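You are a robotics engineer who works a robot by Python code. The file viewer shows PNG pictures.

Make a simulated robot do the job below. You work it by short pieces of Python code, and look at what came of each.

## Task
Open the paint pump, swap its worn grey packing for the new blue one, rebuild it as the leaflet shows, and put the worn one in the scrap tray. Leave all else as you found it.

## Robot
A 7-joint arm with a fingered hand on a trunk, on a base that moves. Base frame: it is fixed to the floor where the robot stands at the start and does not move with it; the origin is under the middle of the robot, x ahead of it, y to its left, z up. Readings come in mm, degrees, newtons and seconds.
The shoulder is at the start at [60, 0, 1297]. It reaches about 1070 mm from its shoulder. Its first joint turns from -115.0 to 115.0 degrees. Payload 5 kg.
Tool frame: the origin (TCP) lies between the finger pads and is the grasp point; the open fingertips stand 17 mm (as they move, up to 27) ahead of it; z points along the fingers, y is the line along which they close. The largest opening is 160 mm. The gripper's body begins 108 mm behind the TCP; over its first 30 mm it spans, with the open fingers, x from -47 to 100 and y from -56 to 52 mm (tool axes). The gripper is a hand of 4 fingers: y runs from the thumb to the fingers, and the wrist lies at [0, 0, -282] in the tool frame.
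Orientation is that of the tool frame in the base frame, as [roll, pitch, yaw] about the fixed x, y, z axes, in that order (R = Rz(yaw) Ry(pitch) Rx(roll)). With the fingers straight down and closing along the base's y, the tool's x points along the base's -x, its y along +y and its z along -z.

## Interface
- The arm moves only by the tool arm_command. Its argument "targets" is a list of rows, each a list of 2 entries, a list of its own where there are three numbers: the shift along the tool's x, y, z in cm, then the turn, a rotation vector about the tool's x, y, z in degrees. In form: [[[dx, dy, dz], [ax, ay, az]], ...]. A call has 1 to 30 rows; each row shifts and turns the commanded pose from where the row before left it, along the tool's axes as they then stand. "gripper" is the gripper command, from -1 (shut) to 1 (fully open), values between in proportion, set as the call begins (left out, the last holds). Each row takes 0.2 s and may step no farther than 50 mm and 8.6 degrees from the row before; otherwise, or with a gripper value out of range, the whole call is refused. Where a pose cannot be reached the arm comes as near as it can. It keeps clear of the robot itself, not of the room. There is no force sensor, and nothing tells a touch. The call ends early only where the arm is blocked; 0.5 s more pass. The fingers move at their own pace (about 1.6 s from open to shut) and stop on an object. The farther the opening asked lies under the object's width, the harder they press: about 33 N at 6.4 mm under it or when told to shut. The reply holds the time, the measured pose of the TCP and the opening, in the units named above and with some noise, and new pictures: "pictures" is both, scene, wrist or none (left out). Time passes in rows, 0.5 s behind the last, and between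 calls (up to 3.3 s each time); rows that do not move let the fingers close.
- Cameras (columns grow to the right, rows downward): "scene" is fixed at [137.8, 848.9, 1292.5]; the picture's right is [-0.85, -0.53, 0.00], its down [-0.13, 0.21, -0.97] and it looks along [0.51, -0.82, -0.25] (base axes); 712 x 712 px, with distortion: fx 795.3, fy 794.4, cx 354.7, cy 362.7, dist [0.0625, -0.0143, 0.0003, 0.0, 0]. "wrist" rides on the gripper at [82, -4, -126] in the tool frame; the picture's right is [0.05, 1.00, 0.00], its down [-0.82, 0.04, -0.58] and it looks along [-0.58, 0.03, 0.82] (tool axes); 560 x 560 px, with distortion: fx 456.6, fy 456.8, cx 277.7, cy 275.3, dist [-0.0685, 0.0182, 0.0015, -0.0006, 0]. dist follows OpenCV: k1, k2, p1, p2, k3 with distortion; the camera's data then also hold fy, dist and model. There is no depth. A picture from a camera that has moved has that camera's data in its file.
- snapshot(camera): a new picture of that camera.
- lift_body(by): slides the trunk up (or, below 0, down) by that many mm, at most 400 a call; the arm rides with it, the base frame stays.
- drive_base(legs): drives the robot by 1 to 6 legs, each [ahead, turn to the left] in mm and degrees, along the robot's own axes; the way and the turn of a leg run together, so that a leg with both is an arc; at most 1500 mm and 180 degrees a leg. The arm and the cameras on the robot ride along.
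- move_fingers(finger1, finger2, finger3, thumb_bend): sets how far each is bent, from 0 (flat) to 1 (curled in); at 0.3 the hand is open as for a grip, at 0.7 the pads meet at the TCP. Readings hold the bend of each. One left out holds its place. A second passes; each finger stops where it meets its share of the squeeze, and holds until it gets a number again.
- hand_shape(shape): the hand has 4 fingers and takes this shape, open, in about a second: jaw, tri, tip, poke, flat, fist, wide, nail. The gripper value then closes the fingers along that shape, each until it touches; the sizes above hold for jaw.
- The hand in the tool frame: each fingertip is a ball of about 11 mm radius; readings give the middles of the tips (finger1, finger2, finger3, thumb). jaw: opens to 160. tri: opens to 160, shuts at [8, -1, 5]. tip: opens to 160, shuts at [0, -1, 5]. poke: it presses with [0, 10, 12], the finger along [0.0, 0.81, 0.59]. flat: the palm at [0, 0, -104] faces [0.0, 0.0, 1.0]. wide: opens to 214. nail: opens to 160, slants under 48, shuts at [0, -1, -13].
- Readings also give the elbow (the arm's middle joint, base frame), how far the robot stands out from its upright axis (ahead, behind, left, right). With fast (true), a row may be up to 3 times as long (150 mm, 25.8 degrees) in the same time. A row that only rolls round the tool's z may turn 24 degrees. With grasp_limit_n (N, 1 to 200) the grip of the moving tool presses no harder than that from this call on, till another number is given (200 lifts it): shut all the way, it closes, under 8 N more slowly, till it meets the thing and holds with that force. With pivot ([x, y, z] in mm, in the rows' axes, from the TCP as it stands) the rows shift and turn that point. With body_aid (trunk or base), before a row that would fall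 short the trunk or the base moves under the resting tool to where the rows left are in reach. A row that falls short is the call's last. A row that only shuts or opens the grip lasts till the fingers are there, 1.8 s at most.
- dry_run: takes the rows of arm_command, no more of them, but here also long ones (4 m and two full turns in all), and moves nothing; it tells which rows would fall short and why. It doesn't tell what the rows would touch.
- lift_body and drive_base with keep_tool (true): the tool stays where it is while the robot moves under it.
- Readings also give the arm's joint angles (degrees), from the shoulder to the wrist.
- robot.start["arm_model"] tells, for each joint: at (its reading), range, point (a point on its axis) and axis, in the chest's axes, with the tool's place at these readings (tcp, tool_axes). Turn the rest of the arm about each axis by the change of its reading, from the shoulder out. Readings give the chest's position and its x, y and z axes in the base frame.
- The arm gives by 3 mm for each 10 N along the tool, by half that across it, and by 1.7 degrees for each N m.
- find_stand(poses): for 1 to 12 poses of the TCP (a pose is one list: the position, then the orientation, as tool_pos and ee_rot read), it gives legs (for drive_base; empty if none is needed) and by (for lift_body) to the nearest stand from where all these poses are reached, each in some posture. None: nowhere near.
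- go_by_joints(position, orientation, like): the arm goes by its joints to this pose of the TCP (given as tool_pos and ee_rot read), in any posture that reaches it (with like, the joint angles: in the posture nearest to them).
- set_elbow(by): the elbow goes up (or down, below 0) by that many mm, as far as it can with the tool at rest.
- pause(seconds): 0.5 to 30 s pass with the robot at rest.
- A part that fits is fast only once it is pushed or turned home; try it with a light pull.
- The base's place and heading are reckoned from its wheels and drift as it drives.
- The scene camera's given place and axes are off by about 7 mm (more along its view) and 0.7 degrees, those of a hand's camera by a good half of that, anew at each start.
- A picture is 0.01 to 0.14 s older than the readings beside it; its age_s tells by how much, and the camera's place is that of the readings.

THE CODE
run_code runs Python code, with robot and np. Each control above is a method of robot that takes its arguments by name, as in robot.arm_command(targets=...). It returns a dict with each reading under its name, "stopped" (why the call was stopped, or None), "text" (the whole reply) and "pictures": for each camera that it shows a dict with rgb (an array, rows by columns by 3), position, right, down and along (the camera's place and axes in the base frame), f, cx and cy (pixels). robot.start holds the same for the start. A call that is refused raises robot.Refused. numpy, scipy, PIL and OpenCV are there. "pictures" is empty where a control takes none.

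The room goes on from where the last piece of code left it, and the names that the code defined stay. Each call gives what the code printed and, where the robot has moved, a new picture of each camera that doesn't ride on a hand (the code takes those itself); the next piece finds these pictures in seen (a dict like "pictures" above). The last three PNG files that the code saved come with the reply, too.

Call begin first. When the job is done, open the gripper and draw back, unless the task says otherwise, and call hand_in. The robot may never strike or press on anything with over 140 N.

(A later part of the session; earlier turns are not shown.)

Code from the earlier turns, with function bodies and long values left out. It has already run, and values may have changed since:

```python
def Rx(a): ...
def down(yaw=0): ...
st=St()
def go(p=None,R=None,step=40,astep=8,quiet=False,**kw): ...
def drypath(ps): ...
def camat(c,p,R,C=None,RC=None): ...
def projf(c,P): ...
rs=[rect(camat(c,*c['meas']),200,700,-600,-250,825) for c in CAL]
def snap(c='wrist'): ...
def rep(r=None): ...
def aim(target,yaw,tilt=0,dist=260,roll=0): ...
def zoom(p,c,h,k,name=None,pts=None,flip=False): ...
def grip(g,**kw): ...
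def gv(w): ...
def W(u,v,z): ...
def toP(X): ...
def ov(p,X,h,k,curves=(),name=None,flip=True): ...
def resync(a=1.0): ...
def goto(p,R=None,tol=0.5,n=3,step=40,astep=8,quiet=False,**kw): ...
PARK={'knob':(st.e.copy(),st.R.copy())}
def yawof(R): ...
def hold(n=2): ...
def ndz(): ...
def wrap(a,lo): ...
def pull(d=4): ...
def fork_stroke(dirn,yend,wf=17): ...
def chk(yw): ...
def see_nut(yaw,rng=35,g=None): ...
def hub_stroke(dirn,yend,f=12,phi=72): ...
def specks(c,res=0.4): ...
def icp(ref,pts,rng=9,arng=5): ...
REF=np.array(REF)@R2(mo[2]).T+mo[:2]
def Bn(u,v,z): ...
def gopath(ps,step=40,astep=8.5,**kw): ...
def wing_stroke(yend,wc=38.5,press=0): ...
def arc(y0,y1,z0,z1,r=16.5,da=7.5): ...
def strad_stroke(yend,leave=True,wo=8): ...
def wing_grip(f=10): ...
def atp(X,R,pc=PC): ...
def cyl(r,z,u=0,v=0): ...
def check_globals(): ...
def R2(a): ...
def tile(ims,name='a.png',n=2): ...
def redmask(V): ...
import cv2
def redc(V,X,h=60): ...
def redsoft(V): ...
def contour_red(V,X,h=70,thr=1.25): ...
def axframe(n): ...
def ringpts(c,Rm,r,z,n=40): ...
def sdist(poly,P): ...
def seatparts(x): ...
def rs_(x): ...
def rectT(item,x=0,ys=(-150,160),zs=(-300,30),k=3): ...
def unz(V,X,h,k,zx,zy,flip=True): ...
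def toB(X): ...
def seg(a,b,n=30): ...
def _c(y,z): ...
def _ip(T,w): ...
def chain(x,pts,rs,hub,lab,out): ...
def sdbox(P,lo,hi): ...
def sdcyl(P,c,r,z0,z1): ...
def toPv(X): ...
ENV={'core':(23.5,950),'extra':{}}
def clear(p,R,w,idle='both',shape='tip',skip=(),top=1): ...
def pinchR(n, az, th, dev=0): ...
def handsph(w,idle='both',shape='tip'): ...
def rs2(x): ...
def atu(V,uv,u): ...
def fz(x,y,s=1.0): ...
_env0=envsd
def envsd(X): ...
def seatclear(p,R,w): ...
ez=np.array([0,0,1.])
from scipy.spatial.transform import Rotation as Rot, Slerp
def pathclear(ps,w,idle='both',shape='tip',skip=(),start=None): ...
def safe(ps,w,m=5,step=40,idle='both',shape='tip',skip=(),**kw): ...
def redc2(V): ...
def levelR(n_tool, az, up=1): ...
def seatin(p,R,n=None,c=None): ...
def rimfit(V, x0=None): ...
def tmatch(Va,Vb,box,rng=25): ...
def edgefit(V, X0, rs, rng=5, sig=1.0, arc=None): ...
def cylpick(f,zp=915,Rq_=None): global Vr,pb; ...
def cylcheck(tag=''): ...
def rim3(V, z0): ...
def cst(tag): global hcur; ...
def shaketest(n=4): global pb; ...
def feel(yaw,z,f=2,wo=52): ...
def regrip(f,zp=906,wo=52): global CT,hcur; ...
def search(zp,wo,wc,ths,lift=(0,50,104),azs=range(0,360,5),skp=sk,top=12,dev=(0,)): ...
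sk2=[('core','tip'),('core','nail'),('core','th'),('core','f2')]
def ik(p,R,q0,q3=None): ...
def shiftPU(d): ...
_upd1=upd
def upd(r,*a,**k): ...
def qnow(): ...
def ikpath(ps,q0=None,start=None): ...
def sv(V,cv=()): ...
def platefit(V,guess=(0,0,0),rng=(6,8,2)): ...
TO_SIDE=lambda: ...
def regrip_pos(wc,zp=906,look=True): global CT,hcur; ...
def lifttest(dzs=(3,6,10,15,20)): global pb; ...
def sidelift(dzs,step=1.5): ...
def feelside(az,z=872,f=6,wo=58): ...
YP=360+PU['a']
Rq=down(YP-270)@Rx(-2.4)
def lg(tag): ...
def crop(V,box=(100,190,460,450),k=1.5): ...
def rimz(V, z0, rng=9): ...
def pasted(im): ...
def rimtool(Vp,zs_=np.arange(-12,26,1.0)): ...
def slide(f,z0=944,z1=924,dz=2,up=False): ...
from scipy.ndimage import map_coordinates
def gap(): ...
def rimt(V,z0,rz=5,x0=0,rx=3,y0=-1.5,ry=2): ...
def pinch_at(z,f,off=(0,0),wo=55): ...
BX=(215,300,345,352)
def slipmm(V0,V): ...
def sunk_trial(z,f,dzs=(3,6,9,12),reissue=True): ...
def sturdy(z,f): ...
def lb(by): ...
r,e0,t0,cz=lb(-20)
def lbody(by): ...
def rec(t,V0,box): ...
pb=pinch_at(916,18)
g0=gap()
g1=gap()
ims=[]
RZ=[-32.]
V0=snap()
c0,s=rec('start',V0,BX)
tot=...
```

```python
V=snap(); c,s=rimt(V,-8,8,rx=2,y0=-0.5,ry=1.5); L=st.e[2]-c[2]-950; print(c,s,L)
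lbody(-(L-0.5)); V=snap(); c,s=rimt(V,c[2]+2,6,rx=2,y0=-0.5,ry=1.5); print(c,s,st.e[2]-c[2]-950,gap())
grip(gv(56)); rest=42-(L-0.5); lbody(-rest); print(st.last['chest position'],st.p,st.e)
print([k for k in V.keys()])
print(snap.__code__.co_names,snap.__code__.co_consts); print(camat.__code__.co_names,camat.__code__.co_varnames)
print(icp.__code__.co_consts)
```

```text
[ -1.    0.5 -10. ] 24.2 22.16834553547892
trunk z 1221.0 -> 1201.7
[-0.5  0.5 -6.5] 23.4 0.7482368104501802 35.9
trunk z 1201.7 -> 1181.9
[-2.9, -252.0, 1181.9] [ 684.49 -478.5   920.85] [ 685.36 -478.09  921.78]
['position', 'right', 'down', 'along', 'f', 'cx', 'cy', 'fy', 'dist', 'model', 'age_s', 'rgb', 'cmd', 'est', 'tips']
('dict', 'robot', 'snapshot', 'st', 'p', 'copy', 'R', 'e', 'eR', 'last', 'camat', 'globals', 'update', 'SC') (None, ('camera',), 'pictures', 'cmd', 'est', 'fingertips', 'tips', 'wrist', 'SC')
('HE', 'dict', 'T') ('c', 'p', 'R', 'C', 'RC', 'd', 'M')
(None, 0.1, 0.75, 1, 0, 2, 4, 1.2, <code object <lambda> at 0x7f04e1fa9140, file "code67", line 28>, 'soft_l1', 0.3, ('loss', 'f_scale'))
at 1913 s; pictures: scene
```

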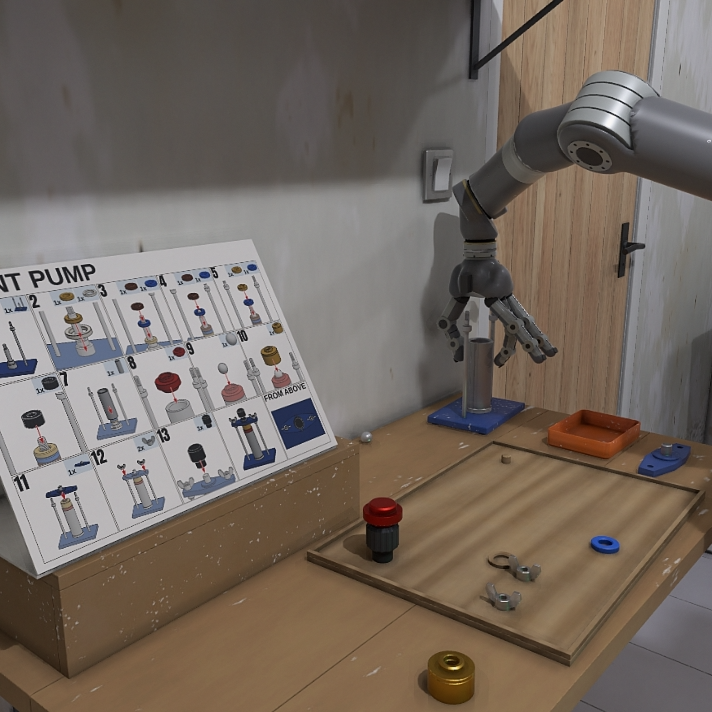

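```python
def rimfine(V,z):
    g=cv2.GaussianBlur(V['rgb'].astype(np.float32),(0,0),0.8)
    an=np.radians(np.r_[np.arange(-75,20,4),np.arange(100,261,4)])
    X,Y=np.meshgrid(np.arange(-4,4.01,.2),np.arange(-4,4.01,.2),indexing='ij'); C=np.c_[X.ravel(),Y.ravel(),np.zeros(X.size)]
    def pts(r):
        ring=np.c_[r*np.cos(an),r*np.sin(an),0*an]@down(YP-270).T
        P=(W(0,0,950)+C[:,None,:]+ring[None]).reshape(-1,3)
        q=projf(Vc,P)
        return np.stack([map_coordinates(g[...,c],[q[:,1],q[:,0]],order=1) for c in range(3)],1).reshape(len(C),len(an),3)
    Vc=camat(V,np.r_[st.p[:2],st.e[2]],st.R)
    s=np.minimum(np.linalg.norm(pts(23.5)-pts(24.5),axis=2),25).mean(1); i=s.argmax()
    return np.round(-C[i,:2],1),round(float(s[i]),1)
def wander(tag):
    V=snap(); d,s=rimfine(V,0); Vc=camat(V,np.r_[st.p[:2],st.e[2]],st.R)
    try: ic,n=icp(REF,specks(Vc),3,1)
    except Exception as e: ic,n=np.zeros(3),0
    print(tag,'z%.1f'%st.e[2],'hand off by rim',d,s,' by plate',np.round(-ic[:2],1),n,' read',np.round(st.e[:2]-st.p[:2],1),'rot',np.round(np.degrees(Rot.from_matrix(st.eR@st.R.T).as_rotvec()),2))
wander('t0')
for i in range(5): lbody(14); wander('t%d'%(i+1))
lbody(-70); wander('back'); p0=st.p.copy()
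for i in range(5): go(p0+ez*14*(i+1),Rq,step=5,quiet=True); wander('a%d'%(i+1))
go(p0,Rq,step=15,quiet=True); wander('back')
```

```text
t0 z921.8 hand off by rim [ 0.6 -0.4] 23.3  by plate [ 1.2 -0.8] 11  read [0.9 0.4] rot [ 0.01 -0.13  0.14]
trunk z 1181.9 -> 1190.9
t1 z934.7 hand off by rim [ 0.8 -0.2] 22.1  by plate [ 1.7 -0.7] 13  read [0.7 0. ] rot [-0.04 -0.12  0.15]
trunk z 1190.9 -> 1205.1
t2 z947.7 hand off by rim [0.6 0.2] 23.4  by plate [ 1.2 -0.8] 14  read [0.5 0.1] rot [ 0.04 -0.06  0.16]
trunk z 1205.1 -> 1218.4
t3 z962.8 hand off by rim [ 0.8 -0. ] 22.8  by plate [ 1.6 -0.7] 15  read [1.2 0.3] rot [-0.01 -0.14  0.2 ]
trunk z 1218.4 -> 1236.3
t4 z974.9 hand off by rim [0.4 0.6] 22.8  by plate [ 1.  -0.6] 15  read [ 0.1 -0.6] rot [-0.03 -0.04  0.09]
trunk z 1236.3 -> 1248.8
t5 z990.1 hand off by rim [0.4 0.2] 21.4  by plate [ 1.1 -0.8] 19  read [0.4 0.2] rot [ 0.04 -0.06  0.12]
trunk z 1248.8 -> 1179.2
back z922.5 hand off by rim [ 0.8 -0.4] 23.6  by plate [ 1.6 -1.2] 11  read [ 0.9 -0.4] rot [-0.06 -0.14  0.17]
a1 z933.4 hand off by rim [-0. -0.] 22.5  by plate [ 0.8 -1. ] 14  read [-0.3 -0.5] rot [ 0.   -0.05  0.14]
a2 z949.2 hand off by rim [1.  0.2] 23.3  by plate [ 1.7 -0.7] 14  read [ 0.5 -0.2] rot [-0.02 -0.06  0.1 ]
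a3 z963.4 hand off by rim [-0.2  0.8] 23.1  by plate [ 0.5 -0.2] 14  read [0.  0.6] rot [-0.03 -0.12  0.14]
a4 z976.5 hand off by rim [0.2 1. ] 21.8  by plate [ 0.8 -0.1] 14  read [0.2 0.6] rot [ 0.01 -0.09  0.18]
a5 z991.3 hand off by rim [-0.   0.8] 21.7  by plate [ 0.8 -0.1] 15  read [-0.3  0.1] rot [-0.03 -0.12  0.14]
back z921.2 hand off by rim [-0.6 -0.6] 22.5  by plate [ 0.2 -1.6] 13  read [-1.  -0.7] rot [-0.   -0.03  0.14]
at 1926 s; pictures: scene
```

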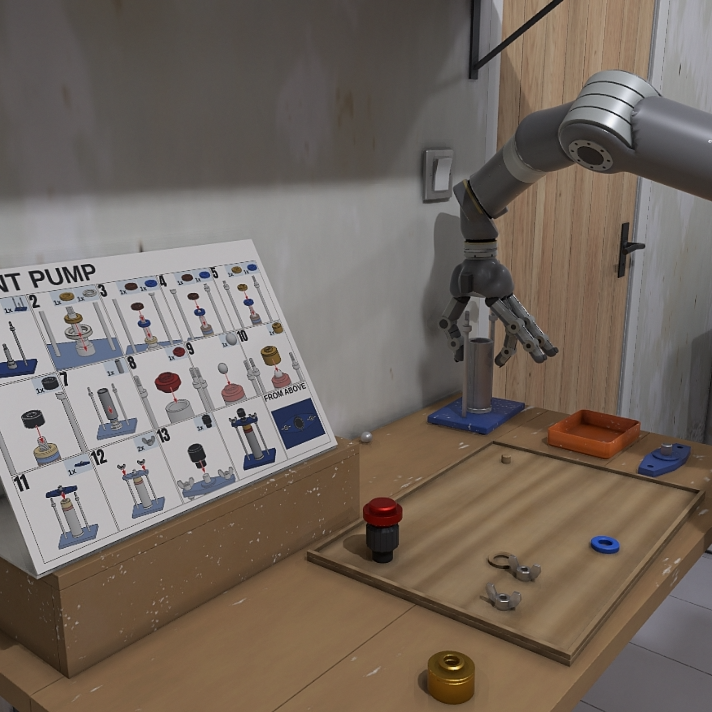

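```python
for z in (910,906,903,900,897): print(z,clear(atp(W(0,0,z),Rq),Rq,45,skip=sk2))
def rec(t):
    V=snap(); E=st.R.T@(st.e-st.p); T=np.array(st.last['fingertips']); c,s=rimt(V,RZ[0]+2,4,x0=0,rx=2,y0=0,ry=1.5)
    if s<21: c,s=rimt(V,-18,24,x0=0,rx=1.5,y0=0,ry=1)
    RZ[0]=c[2]
    print('   %-6s t%.1f ez%.1f (%.1f,%.1f,%.1f) g%.1f c%.1f rim %s q%.0f -> lift %.1f'%(t,st.last['time'],st.e[2],E[0],E[1],E[2],gap(),(T[1,1]+T[3,1]+2)/2,c,s,st.e[2]-c[2]-950)); ims.append(crop(V,(100,170,460,480),1.2)); return c,s
def attempt(z,f,steps,wig=(1.5,-1.5,1,0),minres=12):
    global ims,RZ
    pb=pinch_at(z,f); g0=gap()
    for d in wig: go(pb+Rq[:,1]*d,Rq,quiet=True)
    g1=gap(); grip(-1,grasp_limit_n=f); hold(2); print(g0,g1,gap())
    ims=[]; RZ=[z+4.8-950-1]; c0,s=rec('start'); tot=0
    for by in steps:
        lbody(by); tot+=by; c,s=rec('+%d'%tot)
        if 4.8-c[2]<minres or s<15 or gap()<30: break
    tile(ims,'a.png',2); return tot,c
tot,c=attempt(906,200,(30,28))
```

```text
910 (14.9, 'rodL', 'box')
906 (10.9, 'rodL', 'box')
903 (7.9, 'rodL', 'box')
900 (4.9, 'rodL', 'box')
897 (2.0, 'rodL', 'box')
36.900000000000006 33.3 33.3
   start  t1933.0 ez910.8 (-0.1,-0.8,0.0) g33.3 c-1.0 rim [  0.5   1.  -39.5] q20 -> lift 0.3
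trunk z 1179.2 -> 1208.7
   +30    t1934.1 ez939.0 (0.2,0.0,1.9) g34.4 c-0.5 rim [  0.5   1.5 -34.5] q23 -> lift 23.5
trunk z 1208.7 -> 1235.8
   +58    t1935.0 ez967.4 (0.3,-0.8,1.4) g34.4 c-0.5 rim [  0.    1.5 -34. ] q24 -> lift 51.4
at 1935 s; pictures: scene, a.png
```

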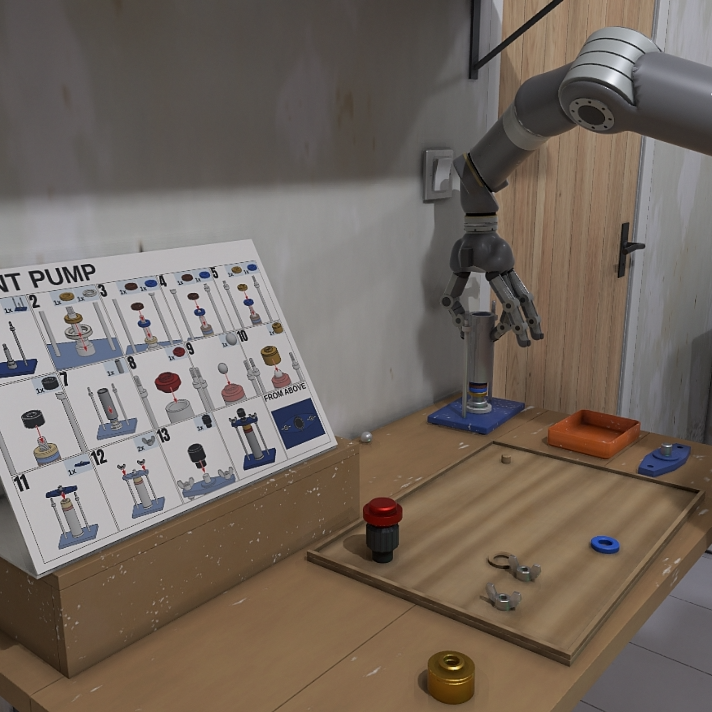

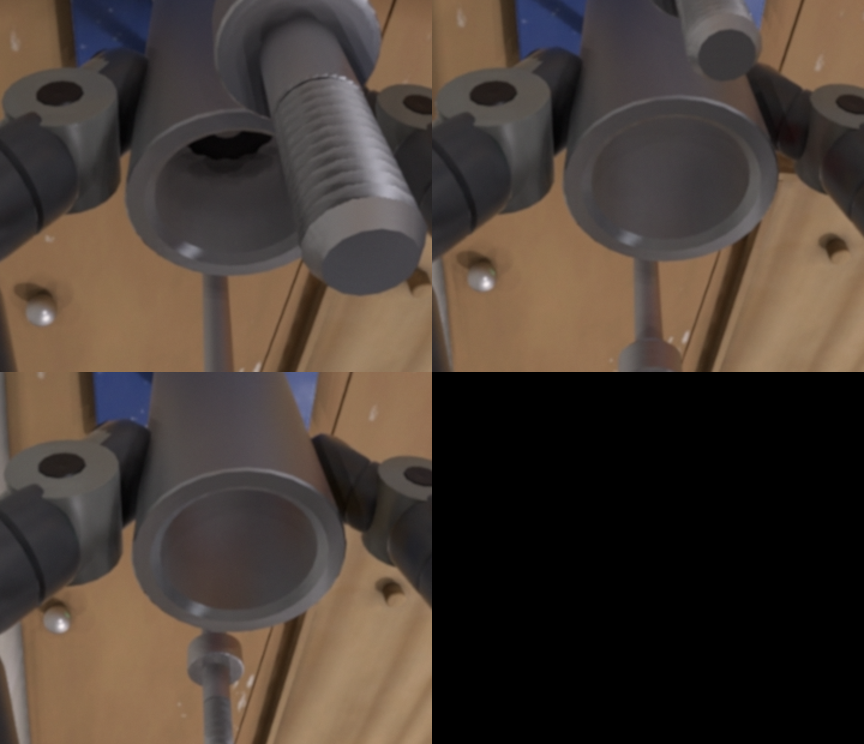

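```python
lbody(32); c,s=rec('+90'); tile(ims[-2:],'a.png',2)
S_=snap('scene'); zoom(S_,projf(S_,W(0,0,900)[None])[0],60,9,name='b.png')
```

```text
trunk z 1235.8 -> 1269.4
   +90    t1936.0 ez998.2 (0.2,-1.3,2.6) g34.4 c-0.5 rim [ -0.5   1.5 -33. ] q24 -> lift 81.2
at 1936 s; pictures: scene, a.png, b.png
```

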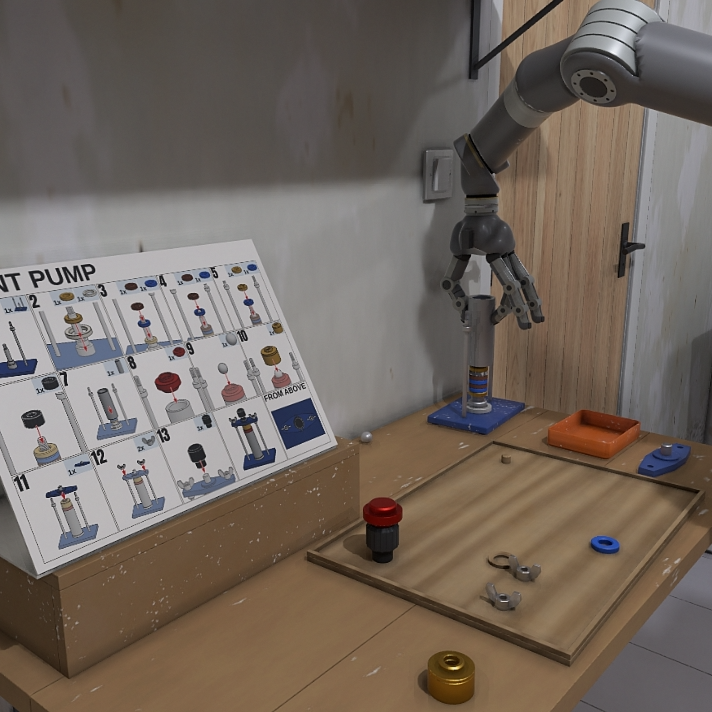

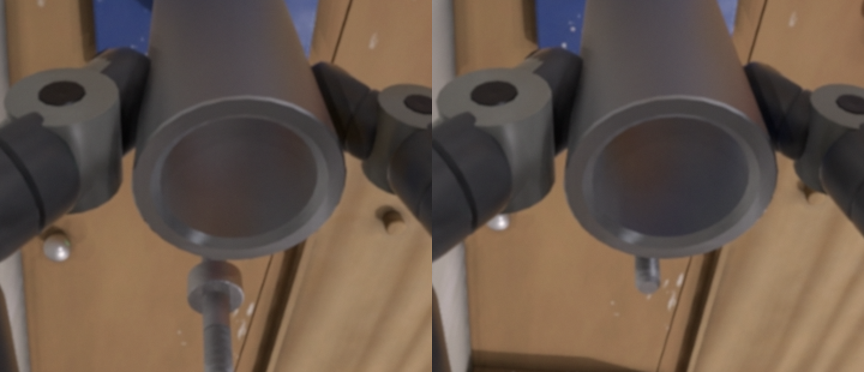

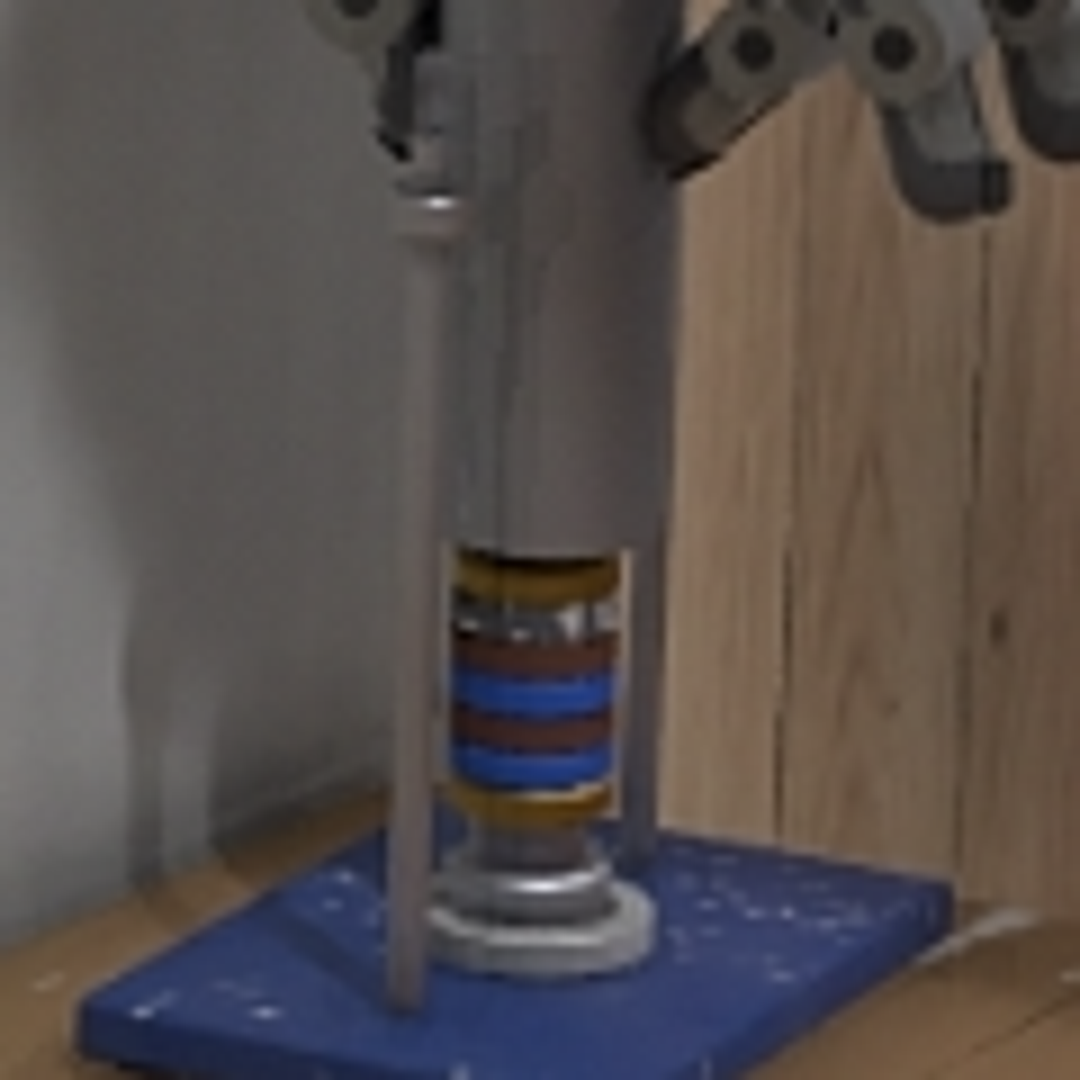

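```python
lbody(5); c,s=rec('+95'); ph=st.p.copy(); c1=c.copy()
for nm,ax in (('y',Rq[:,1]),('x',Rq[:,0])):
    for d in (1.5,-1.5,0):
        go(ph+ax*d,Rq,quiet=True); c,s=rec('%s%+.1f'%(nm,d))
        if c[2]-c1[2]>3: break
    if c[2]-c1[2]>3: break
tile(ims[-2:],'a.png',2)
```

```text
trunk z 1269.4 -> 1275.2
   +95    t1936.8 ez1004.5 (0.3,-0.9,1.3) g34.4 c-0.5 rim [ -0.5   1.5 -33. ] q23 -> lift 87.5
   y+1.5  t1937.9 ez1005.0 (0.1,-0.6,0.9) g34.4 c-0.5 rim [ -0.5   1.5 -33. ] q23 -> lift 88.0
   y-1.5  t1938.4 ez1005.1 (0.8,-0.4,0.7) g34.4 c-0.5 rim [ -0.5   1.5 -33. ] q22 -> lift 88.1
   y+0.0  t1939.1 ez1006.3 (1.1,-0.3,-0.4) g34.4 c-0.5 rim [ -0.5   1.5 -33. ] q23 -> lift 89.3
   x+1.5  t1939.5 ez1005.9 (1.7,0.1,-0.0) g34.4 c-0.5 rim [ -0.5   1.5 -33. ] q22 -> lift 88.9
   x-1.5  t1940.1 ez1006.0 (0.9,-0.7,-0.2) g34.4 c-0.5 rim [  0.    1.5 -33.5] q22 -> lift 89.5
   x+0.0  t1940.5 ez1005.3 (1.2,-0.4,0.5) g34.4 c-0.5 rim [ -0.5   1.5 -33. ] q22 -> lift 88.3
at 1941 s; pictures: scene, a.png
```

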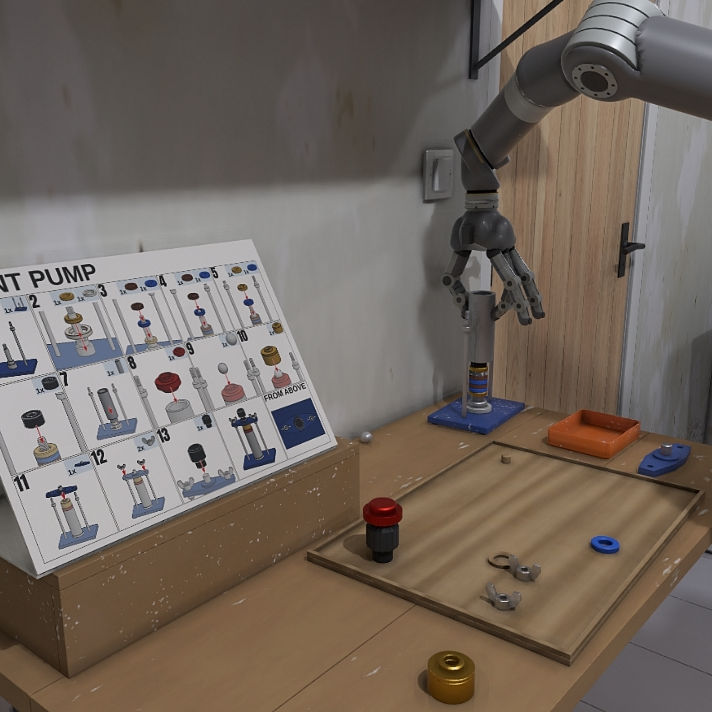

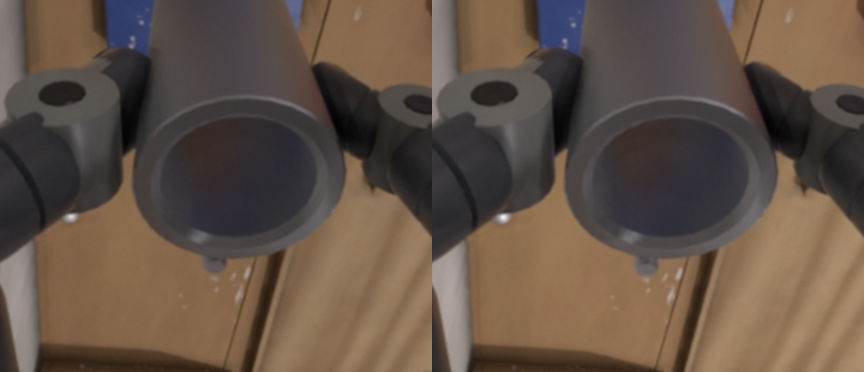

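```python
resync(0.5)
def chk2(t):
    V=snap(); c,s=rimt(V,RZ[0],3,x0=0,rx=2.5,y0=1,ry=1.5); 
    print('  ',t,'e',np.round(st.e,1),'g%.1f'%gap(),'rim',c,s,'bottom z %.1f'%(st.e[2]-c[2]-129)); ims.append(crop(V,(100,100,460,480),1.2))
    assert abs(c[2]-RZ[0])<2.6 and gap()>31, 'slip'
    return c
ims=[]
pA=st.p+ez*22; pB=W(-140,0,pA[2]); pB2=W(-150,10,950); PK=Bn(-175,290,0); pC=np.r_[PK[:2],950]; pD=np.r_[PK[:2],905]
ps=[(pA,Rq),(pB,Rq),(pB2,Rq),(pC,Rq),(pD,Rq)]
print(pathclear(ps,40,skip=sk2)); assert drypath(ps)
go(pA,Rq,step=6,quiet=True); chk2('A')
go(pB,Rq,step=8,quiet=True); chk2('B')
go(pB2,Rq,step=10,quiet=True); chk2('B2')
tile(ims,'a.png',3)
```

```text
[(25.0, 'wall', 'th_hub'), (25.0, 'wall', 'th_hub'), (69.9, 'rodL', 'th_hub'), (61.1, 'rodL', 'th_hub'), (78.0, 'tray', 'th_nail')]
every row is in reach

   A e [ 684.7 -480.  1029.4] g34.4 rim [  0.    2.  -33.5] 24.1 bottom z 933.9
   B e [ 546.  -473.  1027.7] g34.4 rim [  0.    2.  -33.5] 23.2 bottom z 932.2
   B2 e [ 537.4 -462.5  949.2] g34.4 rim [ -0.5   2.  -33. ] 24.5 bottom z 853.2
at 1948 s; pictures: scene, a.png
```

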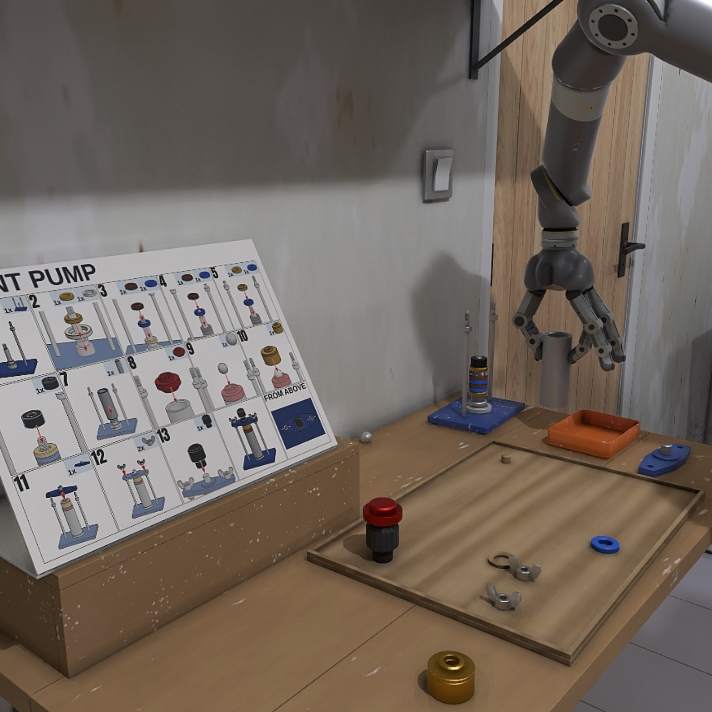

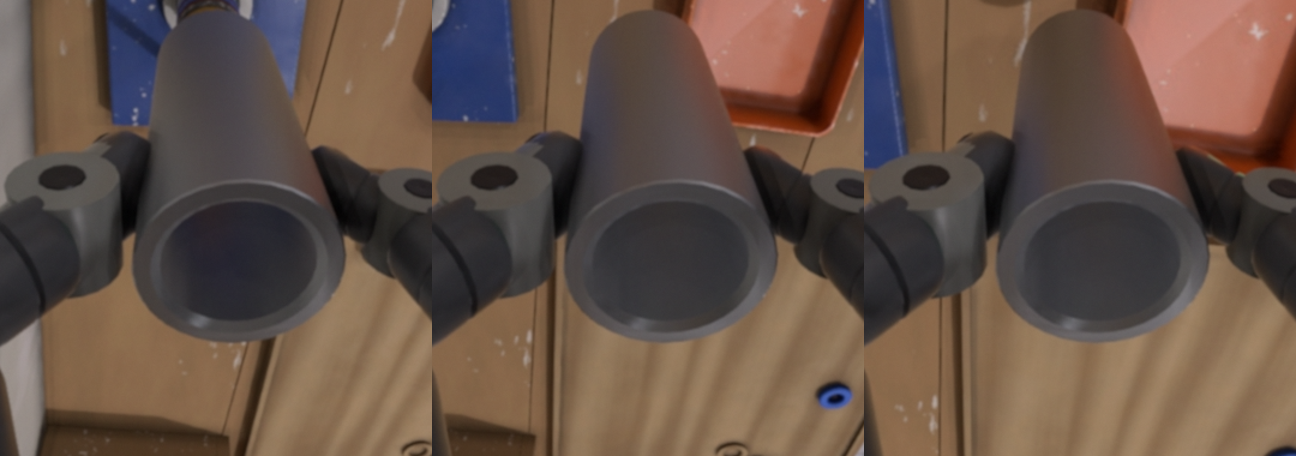

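```python
ims=[]
go(pC,Rq,step=11,quiet=True); chk2('C')
go(np.r_[PK[:2],915],Rq,step=8,quiet=True); chk2('D')
go(np.r_[PK[:2],906],Rq,step=3,quiet=True); chk2('E')
tile(ims,'a.png',3)
```

```text
C e [ 558.  -164.4  949.5] g34.4 rim [ -0.5   2.5 -32.5] 24.6 bottom z 853.0
   D e [ 560.2 -166.3  914.1] g34.4 rim [ -1.    2.  -32.5] 24.9 bottom z 817.6
   E e [ 559.3 -165.8  905.7] g34.4 rim [ -0.5   2.5 -32.5] 24.9 bottom z 809.2
at 1956 s; pictures: scene, a.png
```

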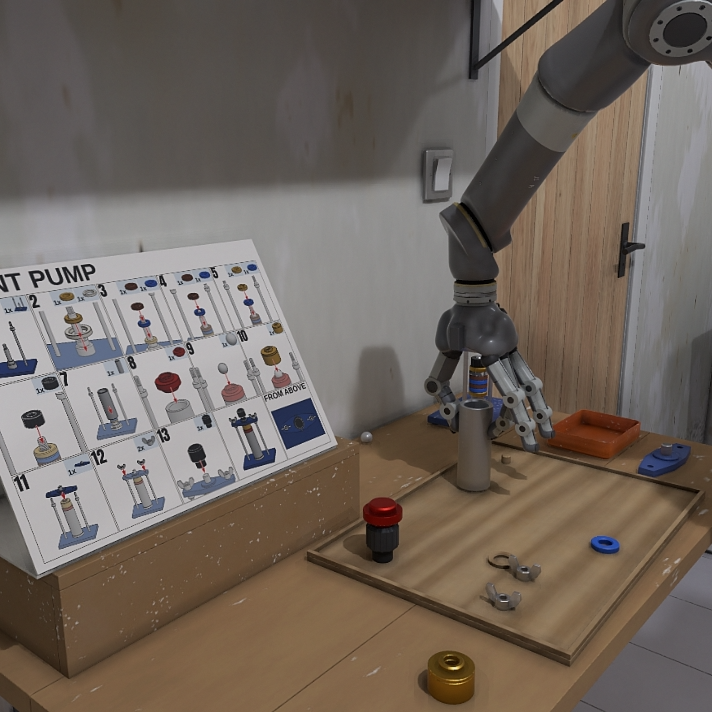

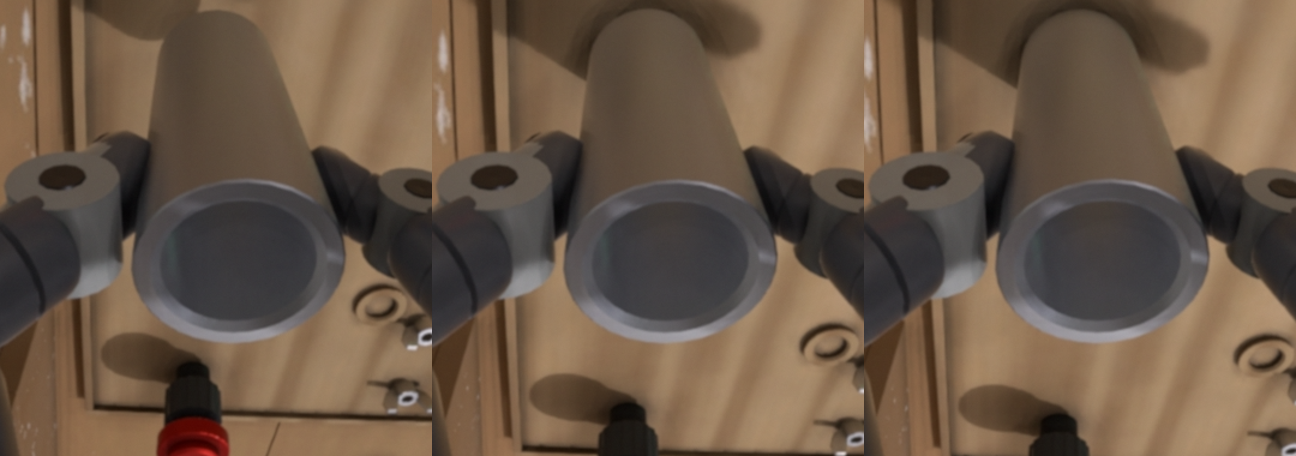

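```python
ims=[]
for z in (903.5,902,900.5):
    go(np.r_[PK[:2],z],Rq,quiet=True); lg('z%.1f'%z)
ims.append(crop(snap(),(100,100,460,480),1.2))
for w in (42,46,50,56):
    grip(gv(w)); lg('w%d'%w); ims.append(crop(snap(),(100,100,460,480),1.2))
tile(ims,'a.png',3)
```

```text
z903.5   t 1956.4 w 36.6 gap 34.4 e-p(tool) [ 0.3 -1.6  0.6] ez 902.8 f2 [ 0.  26.7  5.3] th [ -0.1 -29.7   2.8]
z902.0   t 1957.0 w 36.6 gap 34.4 e-p(tool) [ 0.1 -1.9  0.2] ez 901.7 f2 [ 0.  26.7  5.3] th [ -0.1 -29.7   2.8]
z900.5   t 1957.4 w 36.6 gap 34.4 e-p(tool) [ 0.5 -1.6 -1.1] ez 901.5 f2 [ 0.  26.7  5.3] th [ -0.1 -29.7   2.8]
w42      t 1958.1 w 41.7 gap 40.2 e-p(tool) [ 0.7 -1.8 -0. ] ez 900.4 f2 [-0.4 29.8  6.9] th [  0.3 -32.4   3.5]
w46      t 1959.0 w 46.4 gap 45.7 e-p(tool) [ 0.4 -1.9  0. ] ez 900.4 f2 [-0.2 32.3  6. ] th [ -0.3 -35.4   4.1]
w50      t 1959.6 w 49.4 gap 49.8 e-p(tool) [ 0.5 -1.9  0. ] ez 900.4 f2 [ 0.  34.7  6. ] th [  0.1 -37.1   4.2]
w56      t 1960.2 w 55.2 gap 56.2 e-p(tool) [ 0.5 -1.9  0. ] ez 900.4 f2 [ 0.  38.2  5.6] th [ -0.4 -40.    3.6]
at 1960 s; pictures: scene, a.png
```

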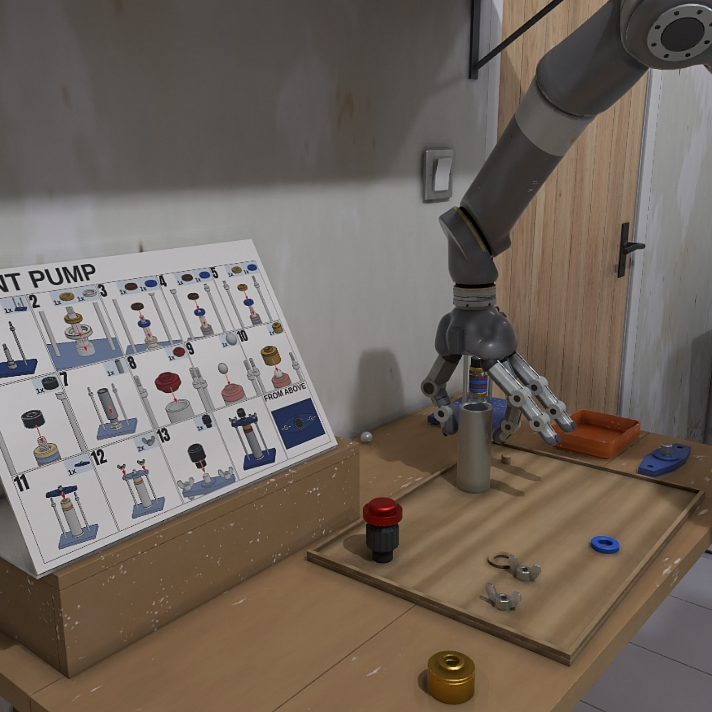

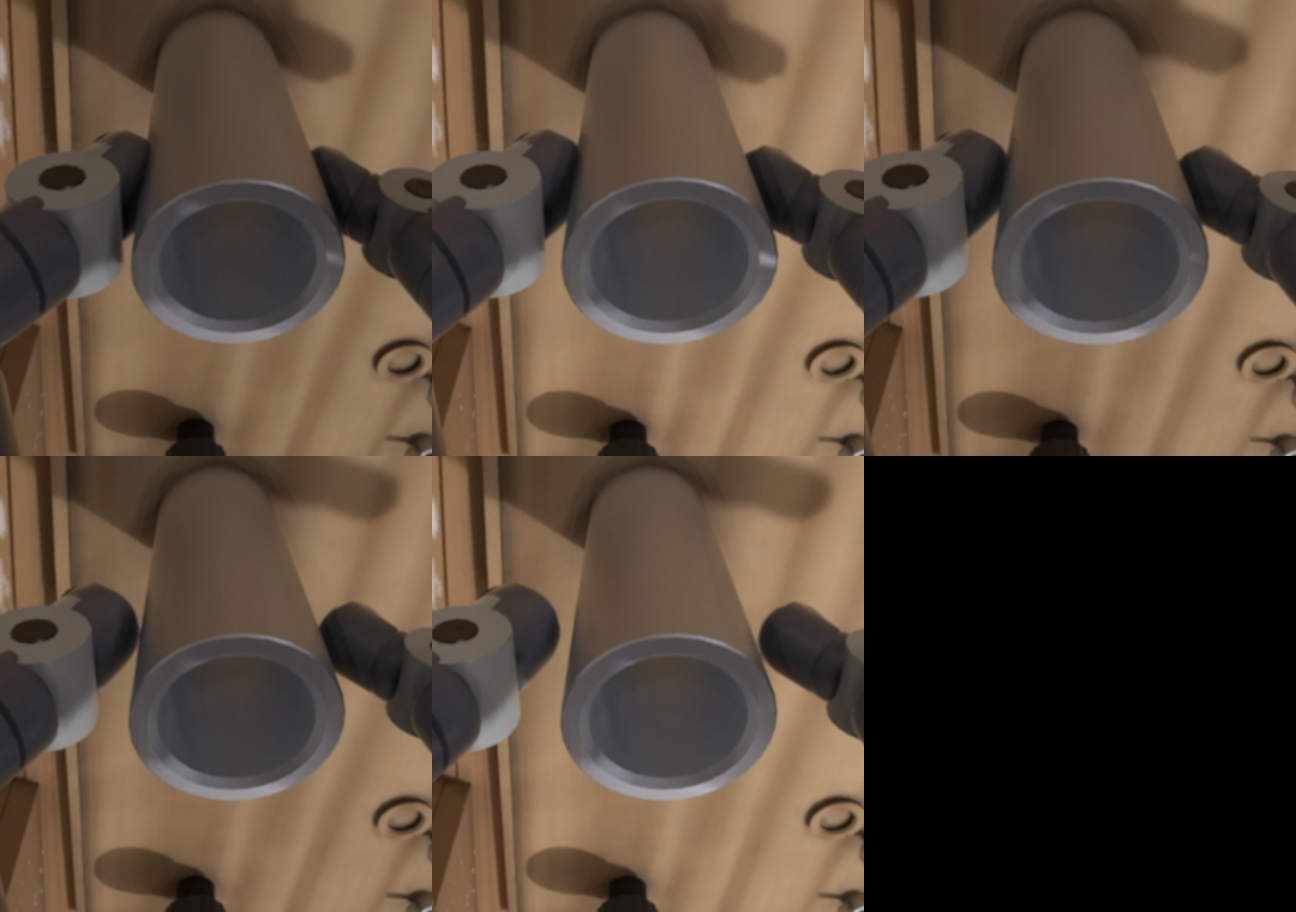

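```python
grip(gv(66)); V=snap(); c,s=rimt(V,-34,3,x0=0,rx=2.5,y0=1,ry=2); CY=st.e+st.eR@c; print(CY,s)
PARK['cyl']=CY.copy()
go(st.p+ez*200,Rq,step=25,quiet=True); lbody(-95); resync(1.0); rep()
print(ENV); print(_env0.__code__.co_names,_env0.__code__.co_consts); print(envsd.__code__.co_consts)
```

```text
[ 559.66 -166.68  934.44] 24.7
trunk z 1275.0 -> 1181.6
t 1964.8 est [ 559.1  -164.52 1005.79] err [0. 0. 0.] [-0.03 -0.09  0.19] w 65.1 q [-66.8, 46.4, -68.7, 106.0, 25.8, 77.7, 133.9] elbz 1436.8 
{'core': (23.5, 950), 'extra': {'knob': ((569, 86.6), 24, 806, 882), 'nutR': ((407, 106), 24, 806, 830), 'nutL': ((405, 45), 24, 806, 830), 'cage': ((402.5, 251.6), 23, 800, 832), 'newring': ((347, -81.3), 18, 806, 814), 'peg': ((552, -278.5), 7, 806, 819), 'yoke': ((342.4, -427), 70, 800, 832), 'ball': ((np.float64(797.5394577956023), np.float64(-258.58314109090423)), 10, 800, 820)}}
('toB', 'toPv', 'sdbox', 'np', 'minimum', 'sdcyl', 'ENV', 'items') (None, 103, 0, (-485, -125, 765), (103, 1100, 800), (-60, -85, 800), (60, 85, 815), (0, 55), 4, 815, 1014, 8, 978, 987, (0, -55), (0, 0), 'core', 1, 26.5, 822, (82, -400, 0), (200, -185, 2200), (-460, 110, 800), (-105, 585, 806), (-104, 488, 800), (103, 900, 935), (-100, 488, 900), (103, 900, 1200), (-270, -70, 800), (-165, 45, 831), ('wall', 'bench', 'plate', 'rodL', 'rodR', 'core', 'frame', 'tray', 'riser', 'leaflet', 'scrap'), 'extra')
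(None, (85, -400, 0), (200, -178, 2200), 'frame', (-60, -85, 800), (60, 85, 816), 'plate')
at 1965 s; pictures: scene
```

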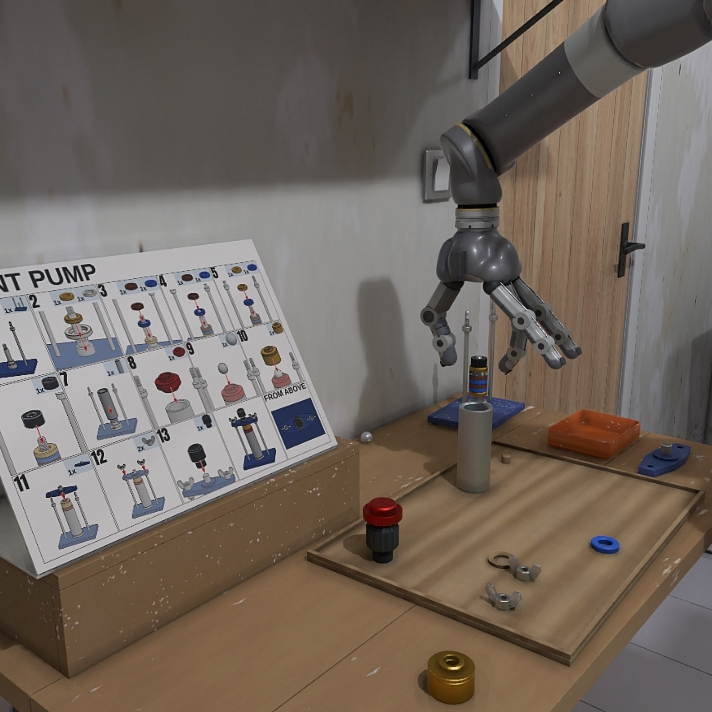

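```python
ENV['core']=(17.5,917); ENV['extra']['cyl']=((CY[0],CY[1]),24,806,935)
T0=W(0,0,885); cands=[]
for yaw in (30,45,60,120,135,150):
    for tilt in (-30,-20,-10,0):
        for dist in (200,230,260):
            p,R=aim(T0,yaw,tilt,dist); c=clear(p,R,66); q,err=ik(p,R,qnow())
            cands.append((yaw,tilt,dist,round(c[0]),c[1:],round(err,1),np.round(toP(p)).tolist()))
for c in cands:
    if c[3]>15 and c[5]<1: print(c)
```

```text
(30, -30, 230, 27, ('rodR', 'th_nail'), np.float64(0.0), [-64.0, -39.0, 914.0])
(30, -30, 260, 54, ('rodR', 'th_nail'), np.float64(0.0), [-87.0, -54.0, 927.0])
(30, -20, 230, 22, ('rodR', 'th_tip'), np.float64(0.0), [-59.0, -36.0, 926.0])
(30, -20, 260, 47, ('rodR', 'th_tip'), np.float64(0.0), [-79.0, -50.0, 944.0])
(30, -10, 260, 33, ('rodR', 'th_hub'), np.float64(0.0), [-70.0, -43.0, 959.0])
(30, 0, 260, 17, ('rodR', 'th_hub'), np.float64(0.0), [-58.0, -36.0, 972.0])
(45, -30, 230, 17, ('rodR', 'th_tip'), np.float64(0.0), [-52.0, -55.0, 914.0])
(45, -30, 260, 44, ('rodR', 'th_tip'), np.float64(0.0), [-70.0, -75.0, 927.0])
(45, -20, 260, 36, ('rodR', 'th_tip'), np.float64(0.0), [-64.0, -69.0, 944.0])
(45, -10, 260, 23, ('rodR', 'th_hub'), np.float64(0.0), [-56.0, -60.0, 959.0])
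(60, -30, 260, 39, ('rodR', 'th_tip'), np.float64(0.0), [-48.0, -90.0, 927.0])
(60, -20, 260, 32, ('rodR', 'th_tip'), np.float64(0.0), [-44.0, -83.0, 944.0])
(60, -10, 260, 19, ('rodR', 'th_hub'), np.float64(0.0), [-38.0, -72.0, 959.0])
at 1965 s; pictures: none, as the robot has not moved
```

```python
p,R=aim(T0,30,-30,230)
ps=[(Bn(-190,200,1060),down(80)),(Bn(-190,0,1040),down(45)),(p+ez*60+R[:,2]*-40,R),(p,R)]
safe(ps,66,m=10); goto(p,R)
V=snap(); Va=V
cv=[cyl(17.5,z) for z in (845,852,860,868,875,883,891,898)]+[cyl(15,911),cyl(5.5,917)]
a=ov(V,W(0,0,875),95,6,cv,flip=False); b=zoom(V,projf(V,W(0,0,875)[None])[0],95,6,name='b.png')
a.save('a.png')
```

```text
[(54.5, 'cyl', 'th_nail'), (124.2, 'rodL', 'th_hub'), (44.1, 'rodR', 'th_nail'), (27.3, 'rodR', 'th_nail')]
every row is in reach

trunk z 1181.6 -> 1177.8
t 1968.4 est [ 619.96 -516.07  913.36] err [ 0.49 -1.36 -0.41] [-0.01 -0.01  0.15] w 65.1 q [-9.9, 56.7, -54.8, 102.5, 66.3, 79.4, 124.1] elbz 1373.2 
goto [ 619.47 -514.71  913.76] e [-0.38  0.17  0.39] rot [-0.12 -0.03  0.16] q [-10.2, 56.4, -54.9, 102.9, 66.3, 79.2, 124.0] w 65.1
at 1970 s; pictures: scene, b.png, a.png
```

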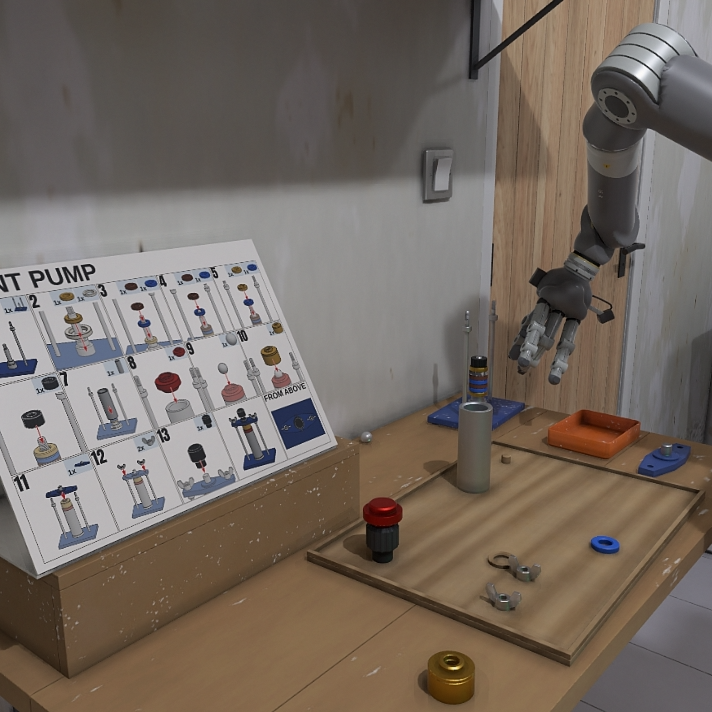

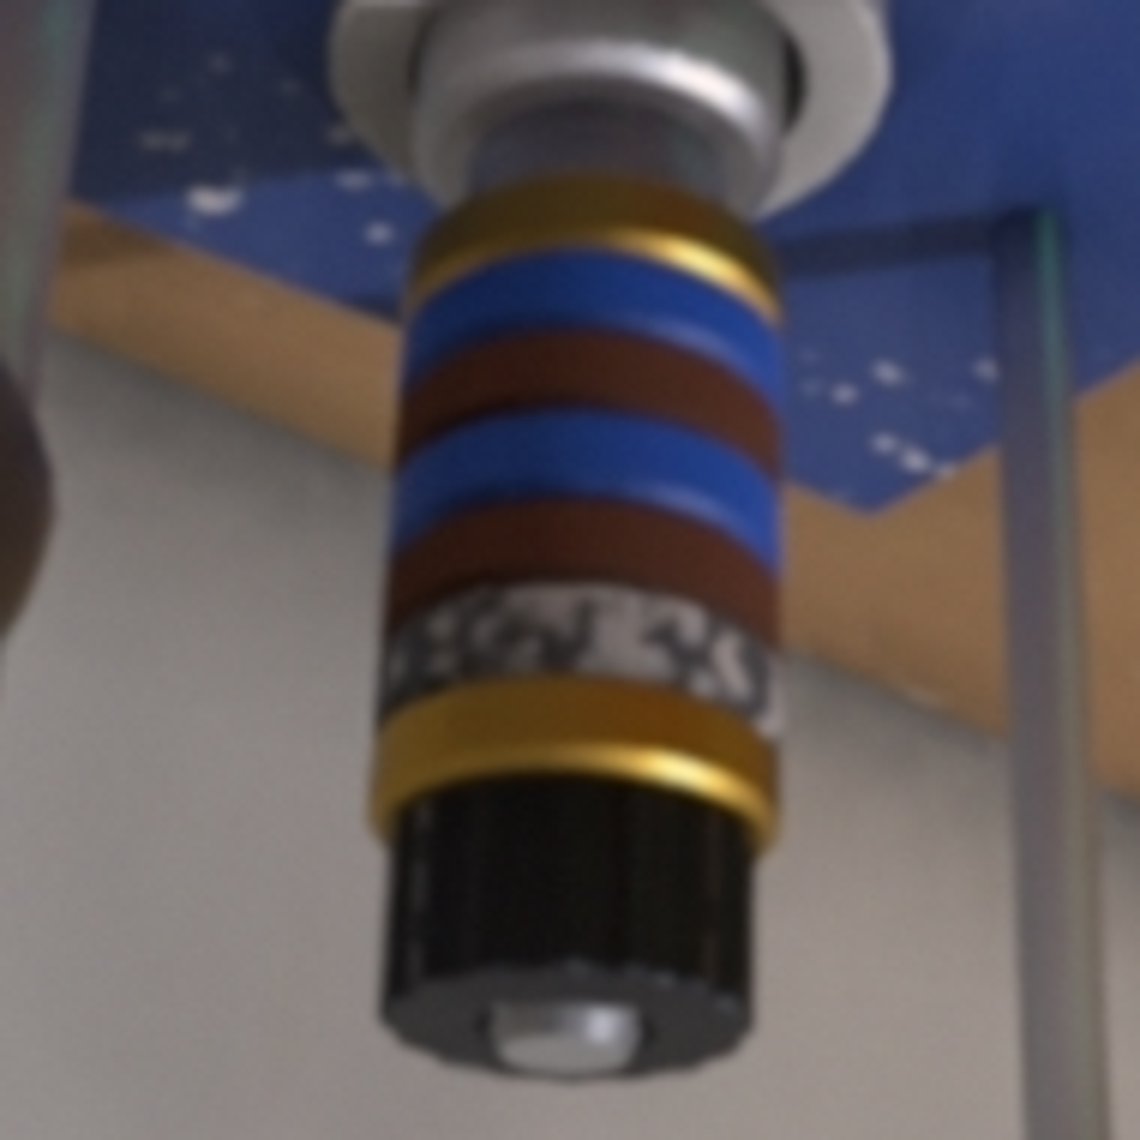

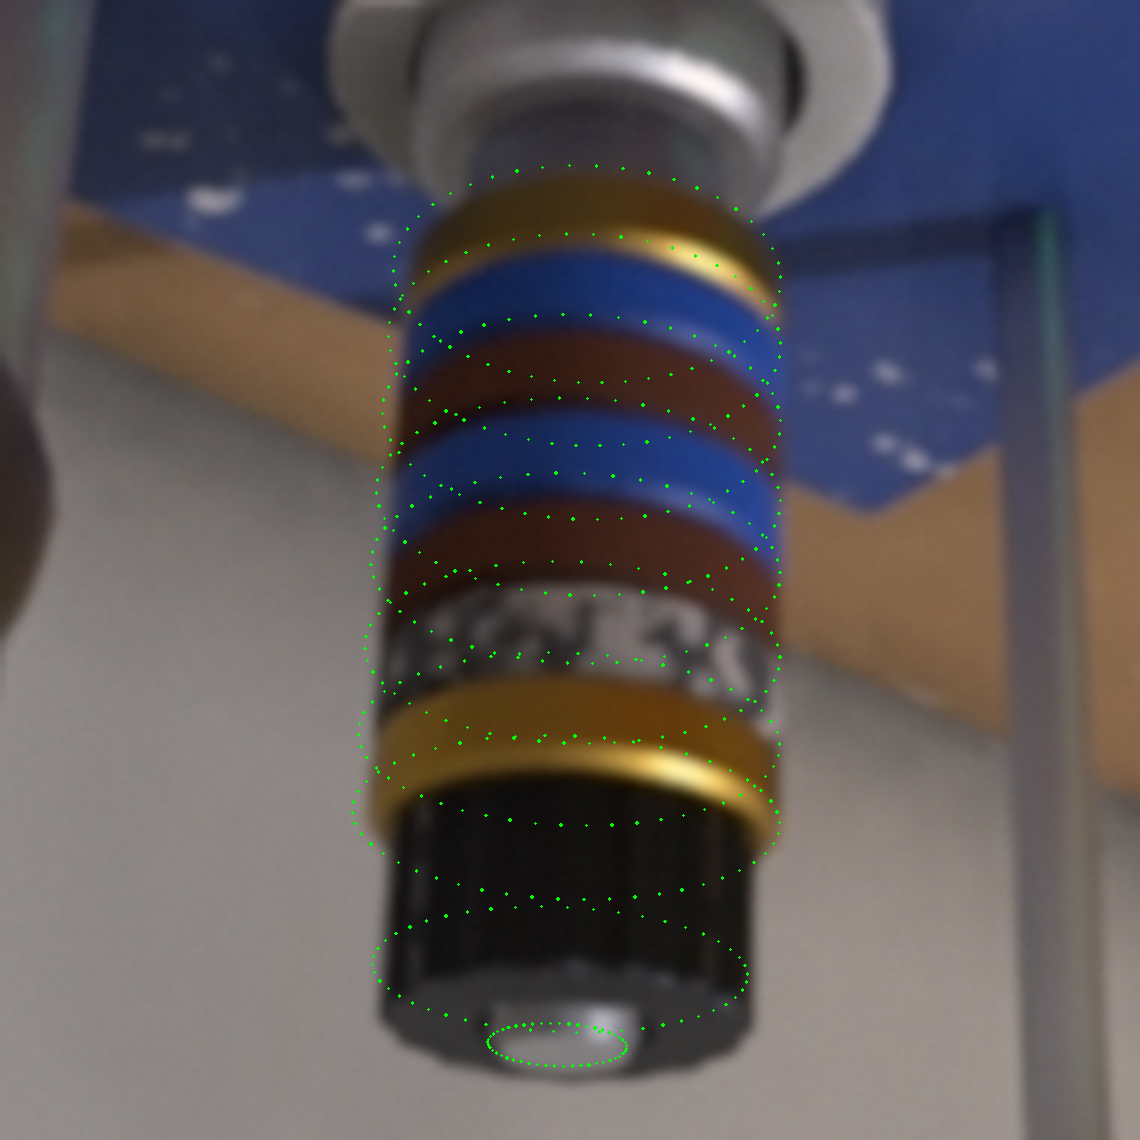

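```python
o=handsph(30)
print(type(o),len(o),[np.shape(x) for x in o])
Cs,rs,ls=o
import collections
for l in collections.OrderedDict.fromkeys(list(ls)):
    m=np.array(ls)==l
    print(l,m.sum(),'min',np.round((Cs[m]-rs[m,None]).min(0)),'max',np.round((Cs[m]+rs[m,None]).max(0)),'r',np.unique(np.round(rs[m],1)))
for z in (912,908,899,890.5):
    print(z,[(dy,)+tuple(map(str,clear(atp(W(0,0,z),down(YP-270+dy)@Rx(-2.4)),down(YP-270+dy)@Rx(-2.4),38,skip=sk2))) for dy in (-40,-30,-20,0,20,30,40)])
```

```text
<class 'tuple'> 2 [(524, 4), (524,)]
Traceback (most recent call last):
  File "code195", line 3, in <module>
    Cs,rs,ls=o
    ^^^^^^^^
ValueError: not enough values to unpack (expected 3, got 2)
at 1970 s; pictures: none, as the robot has not moved
```

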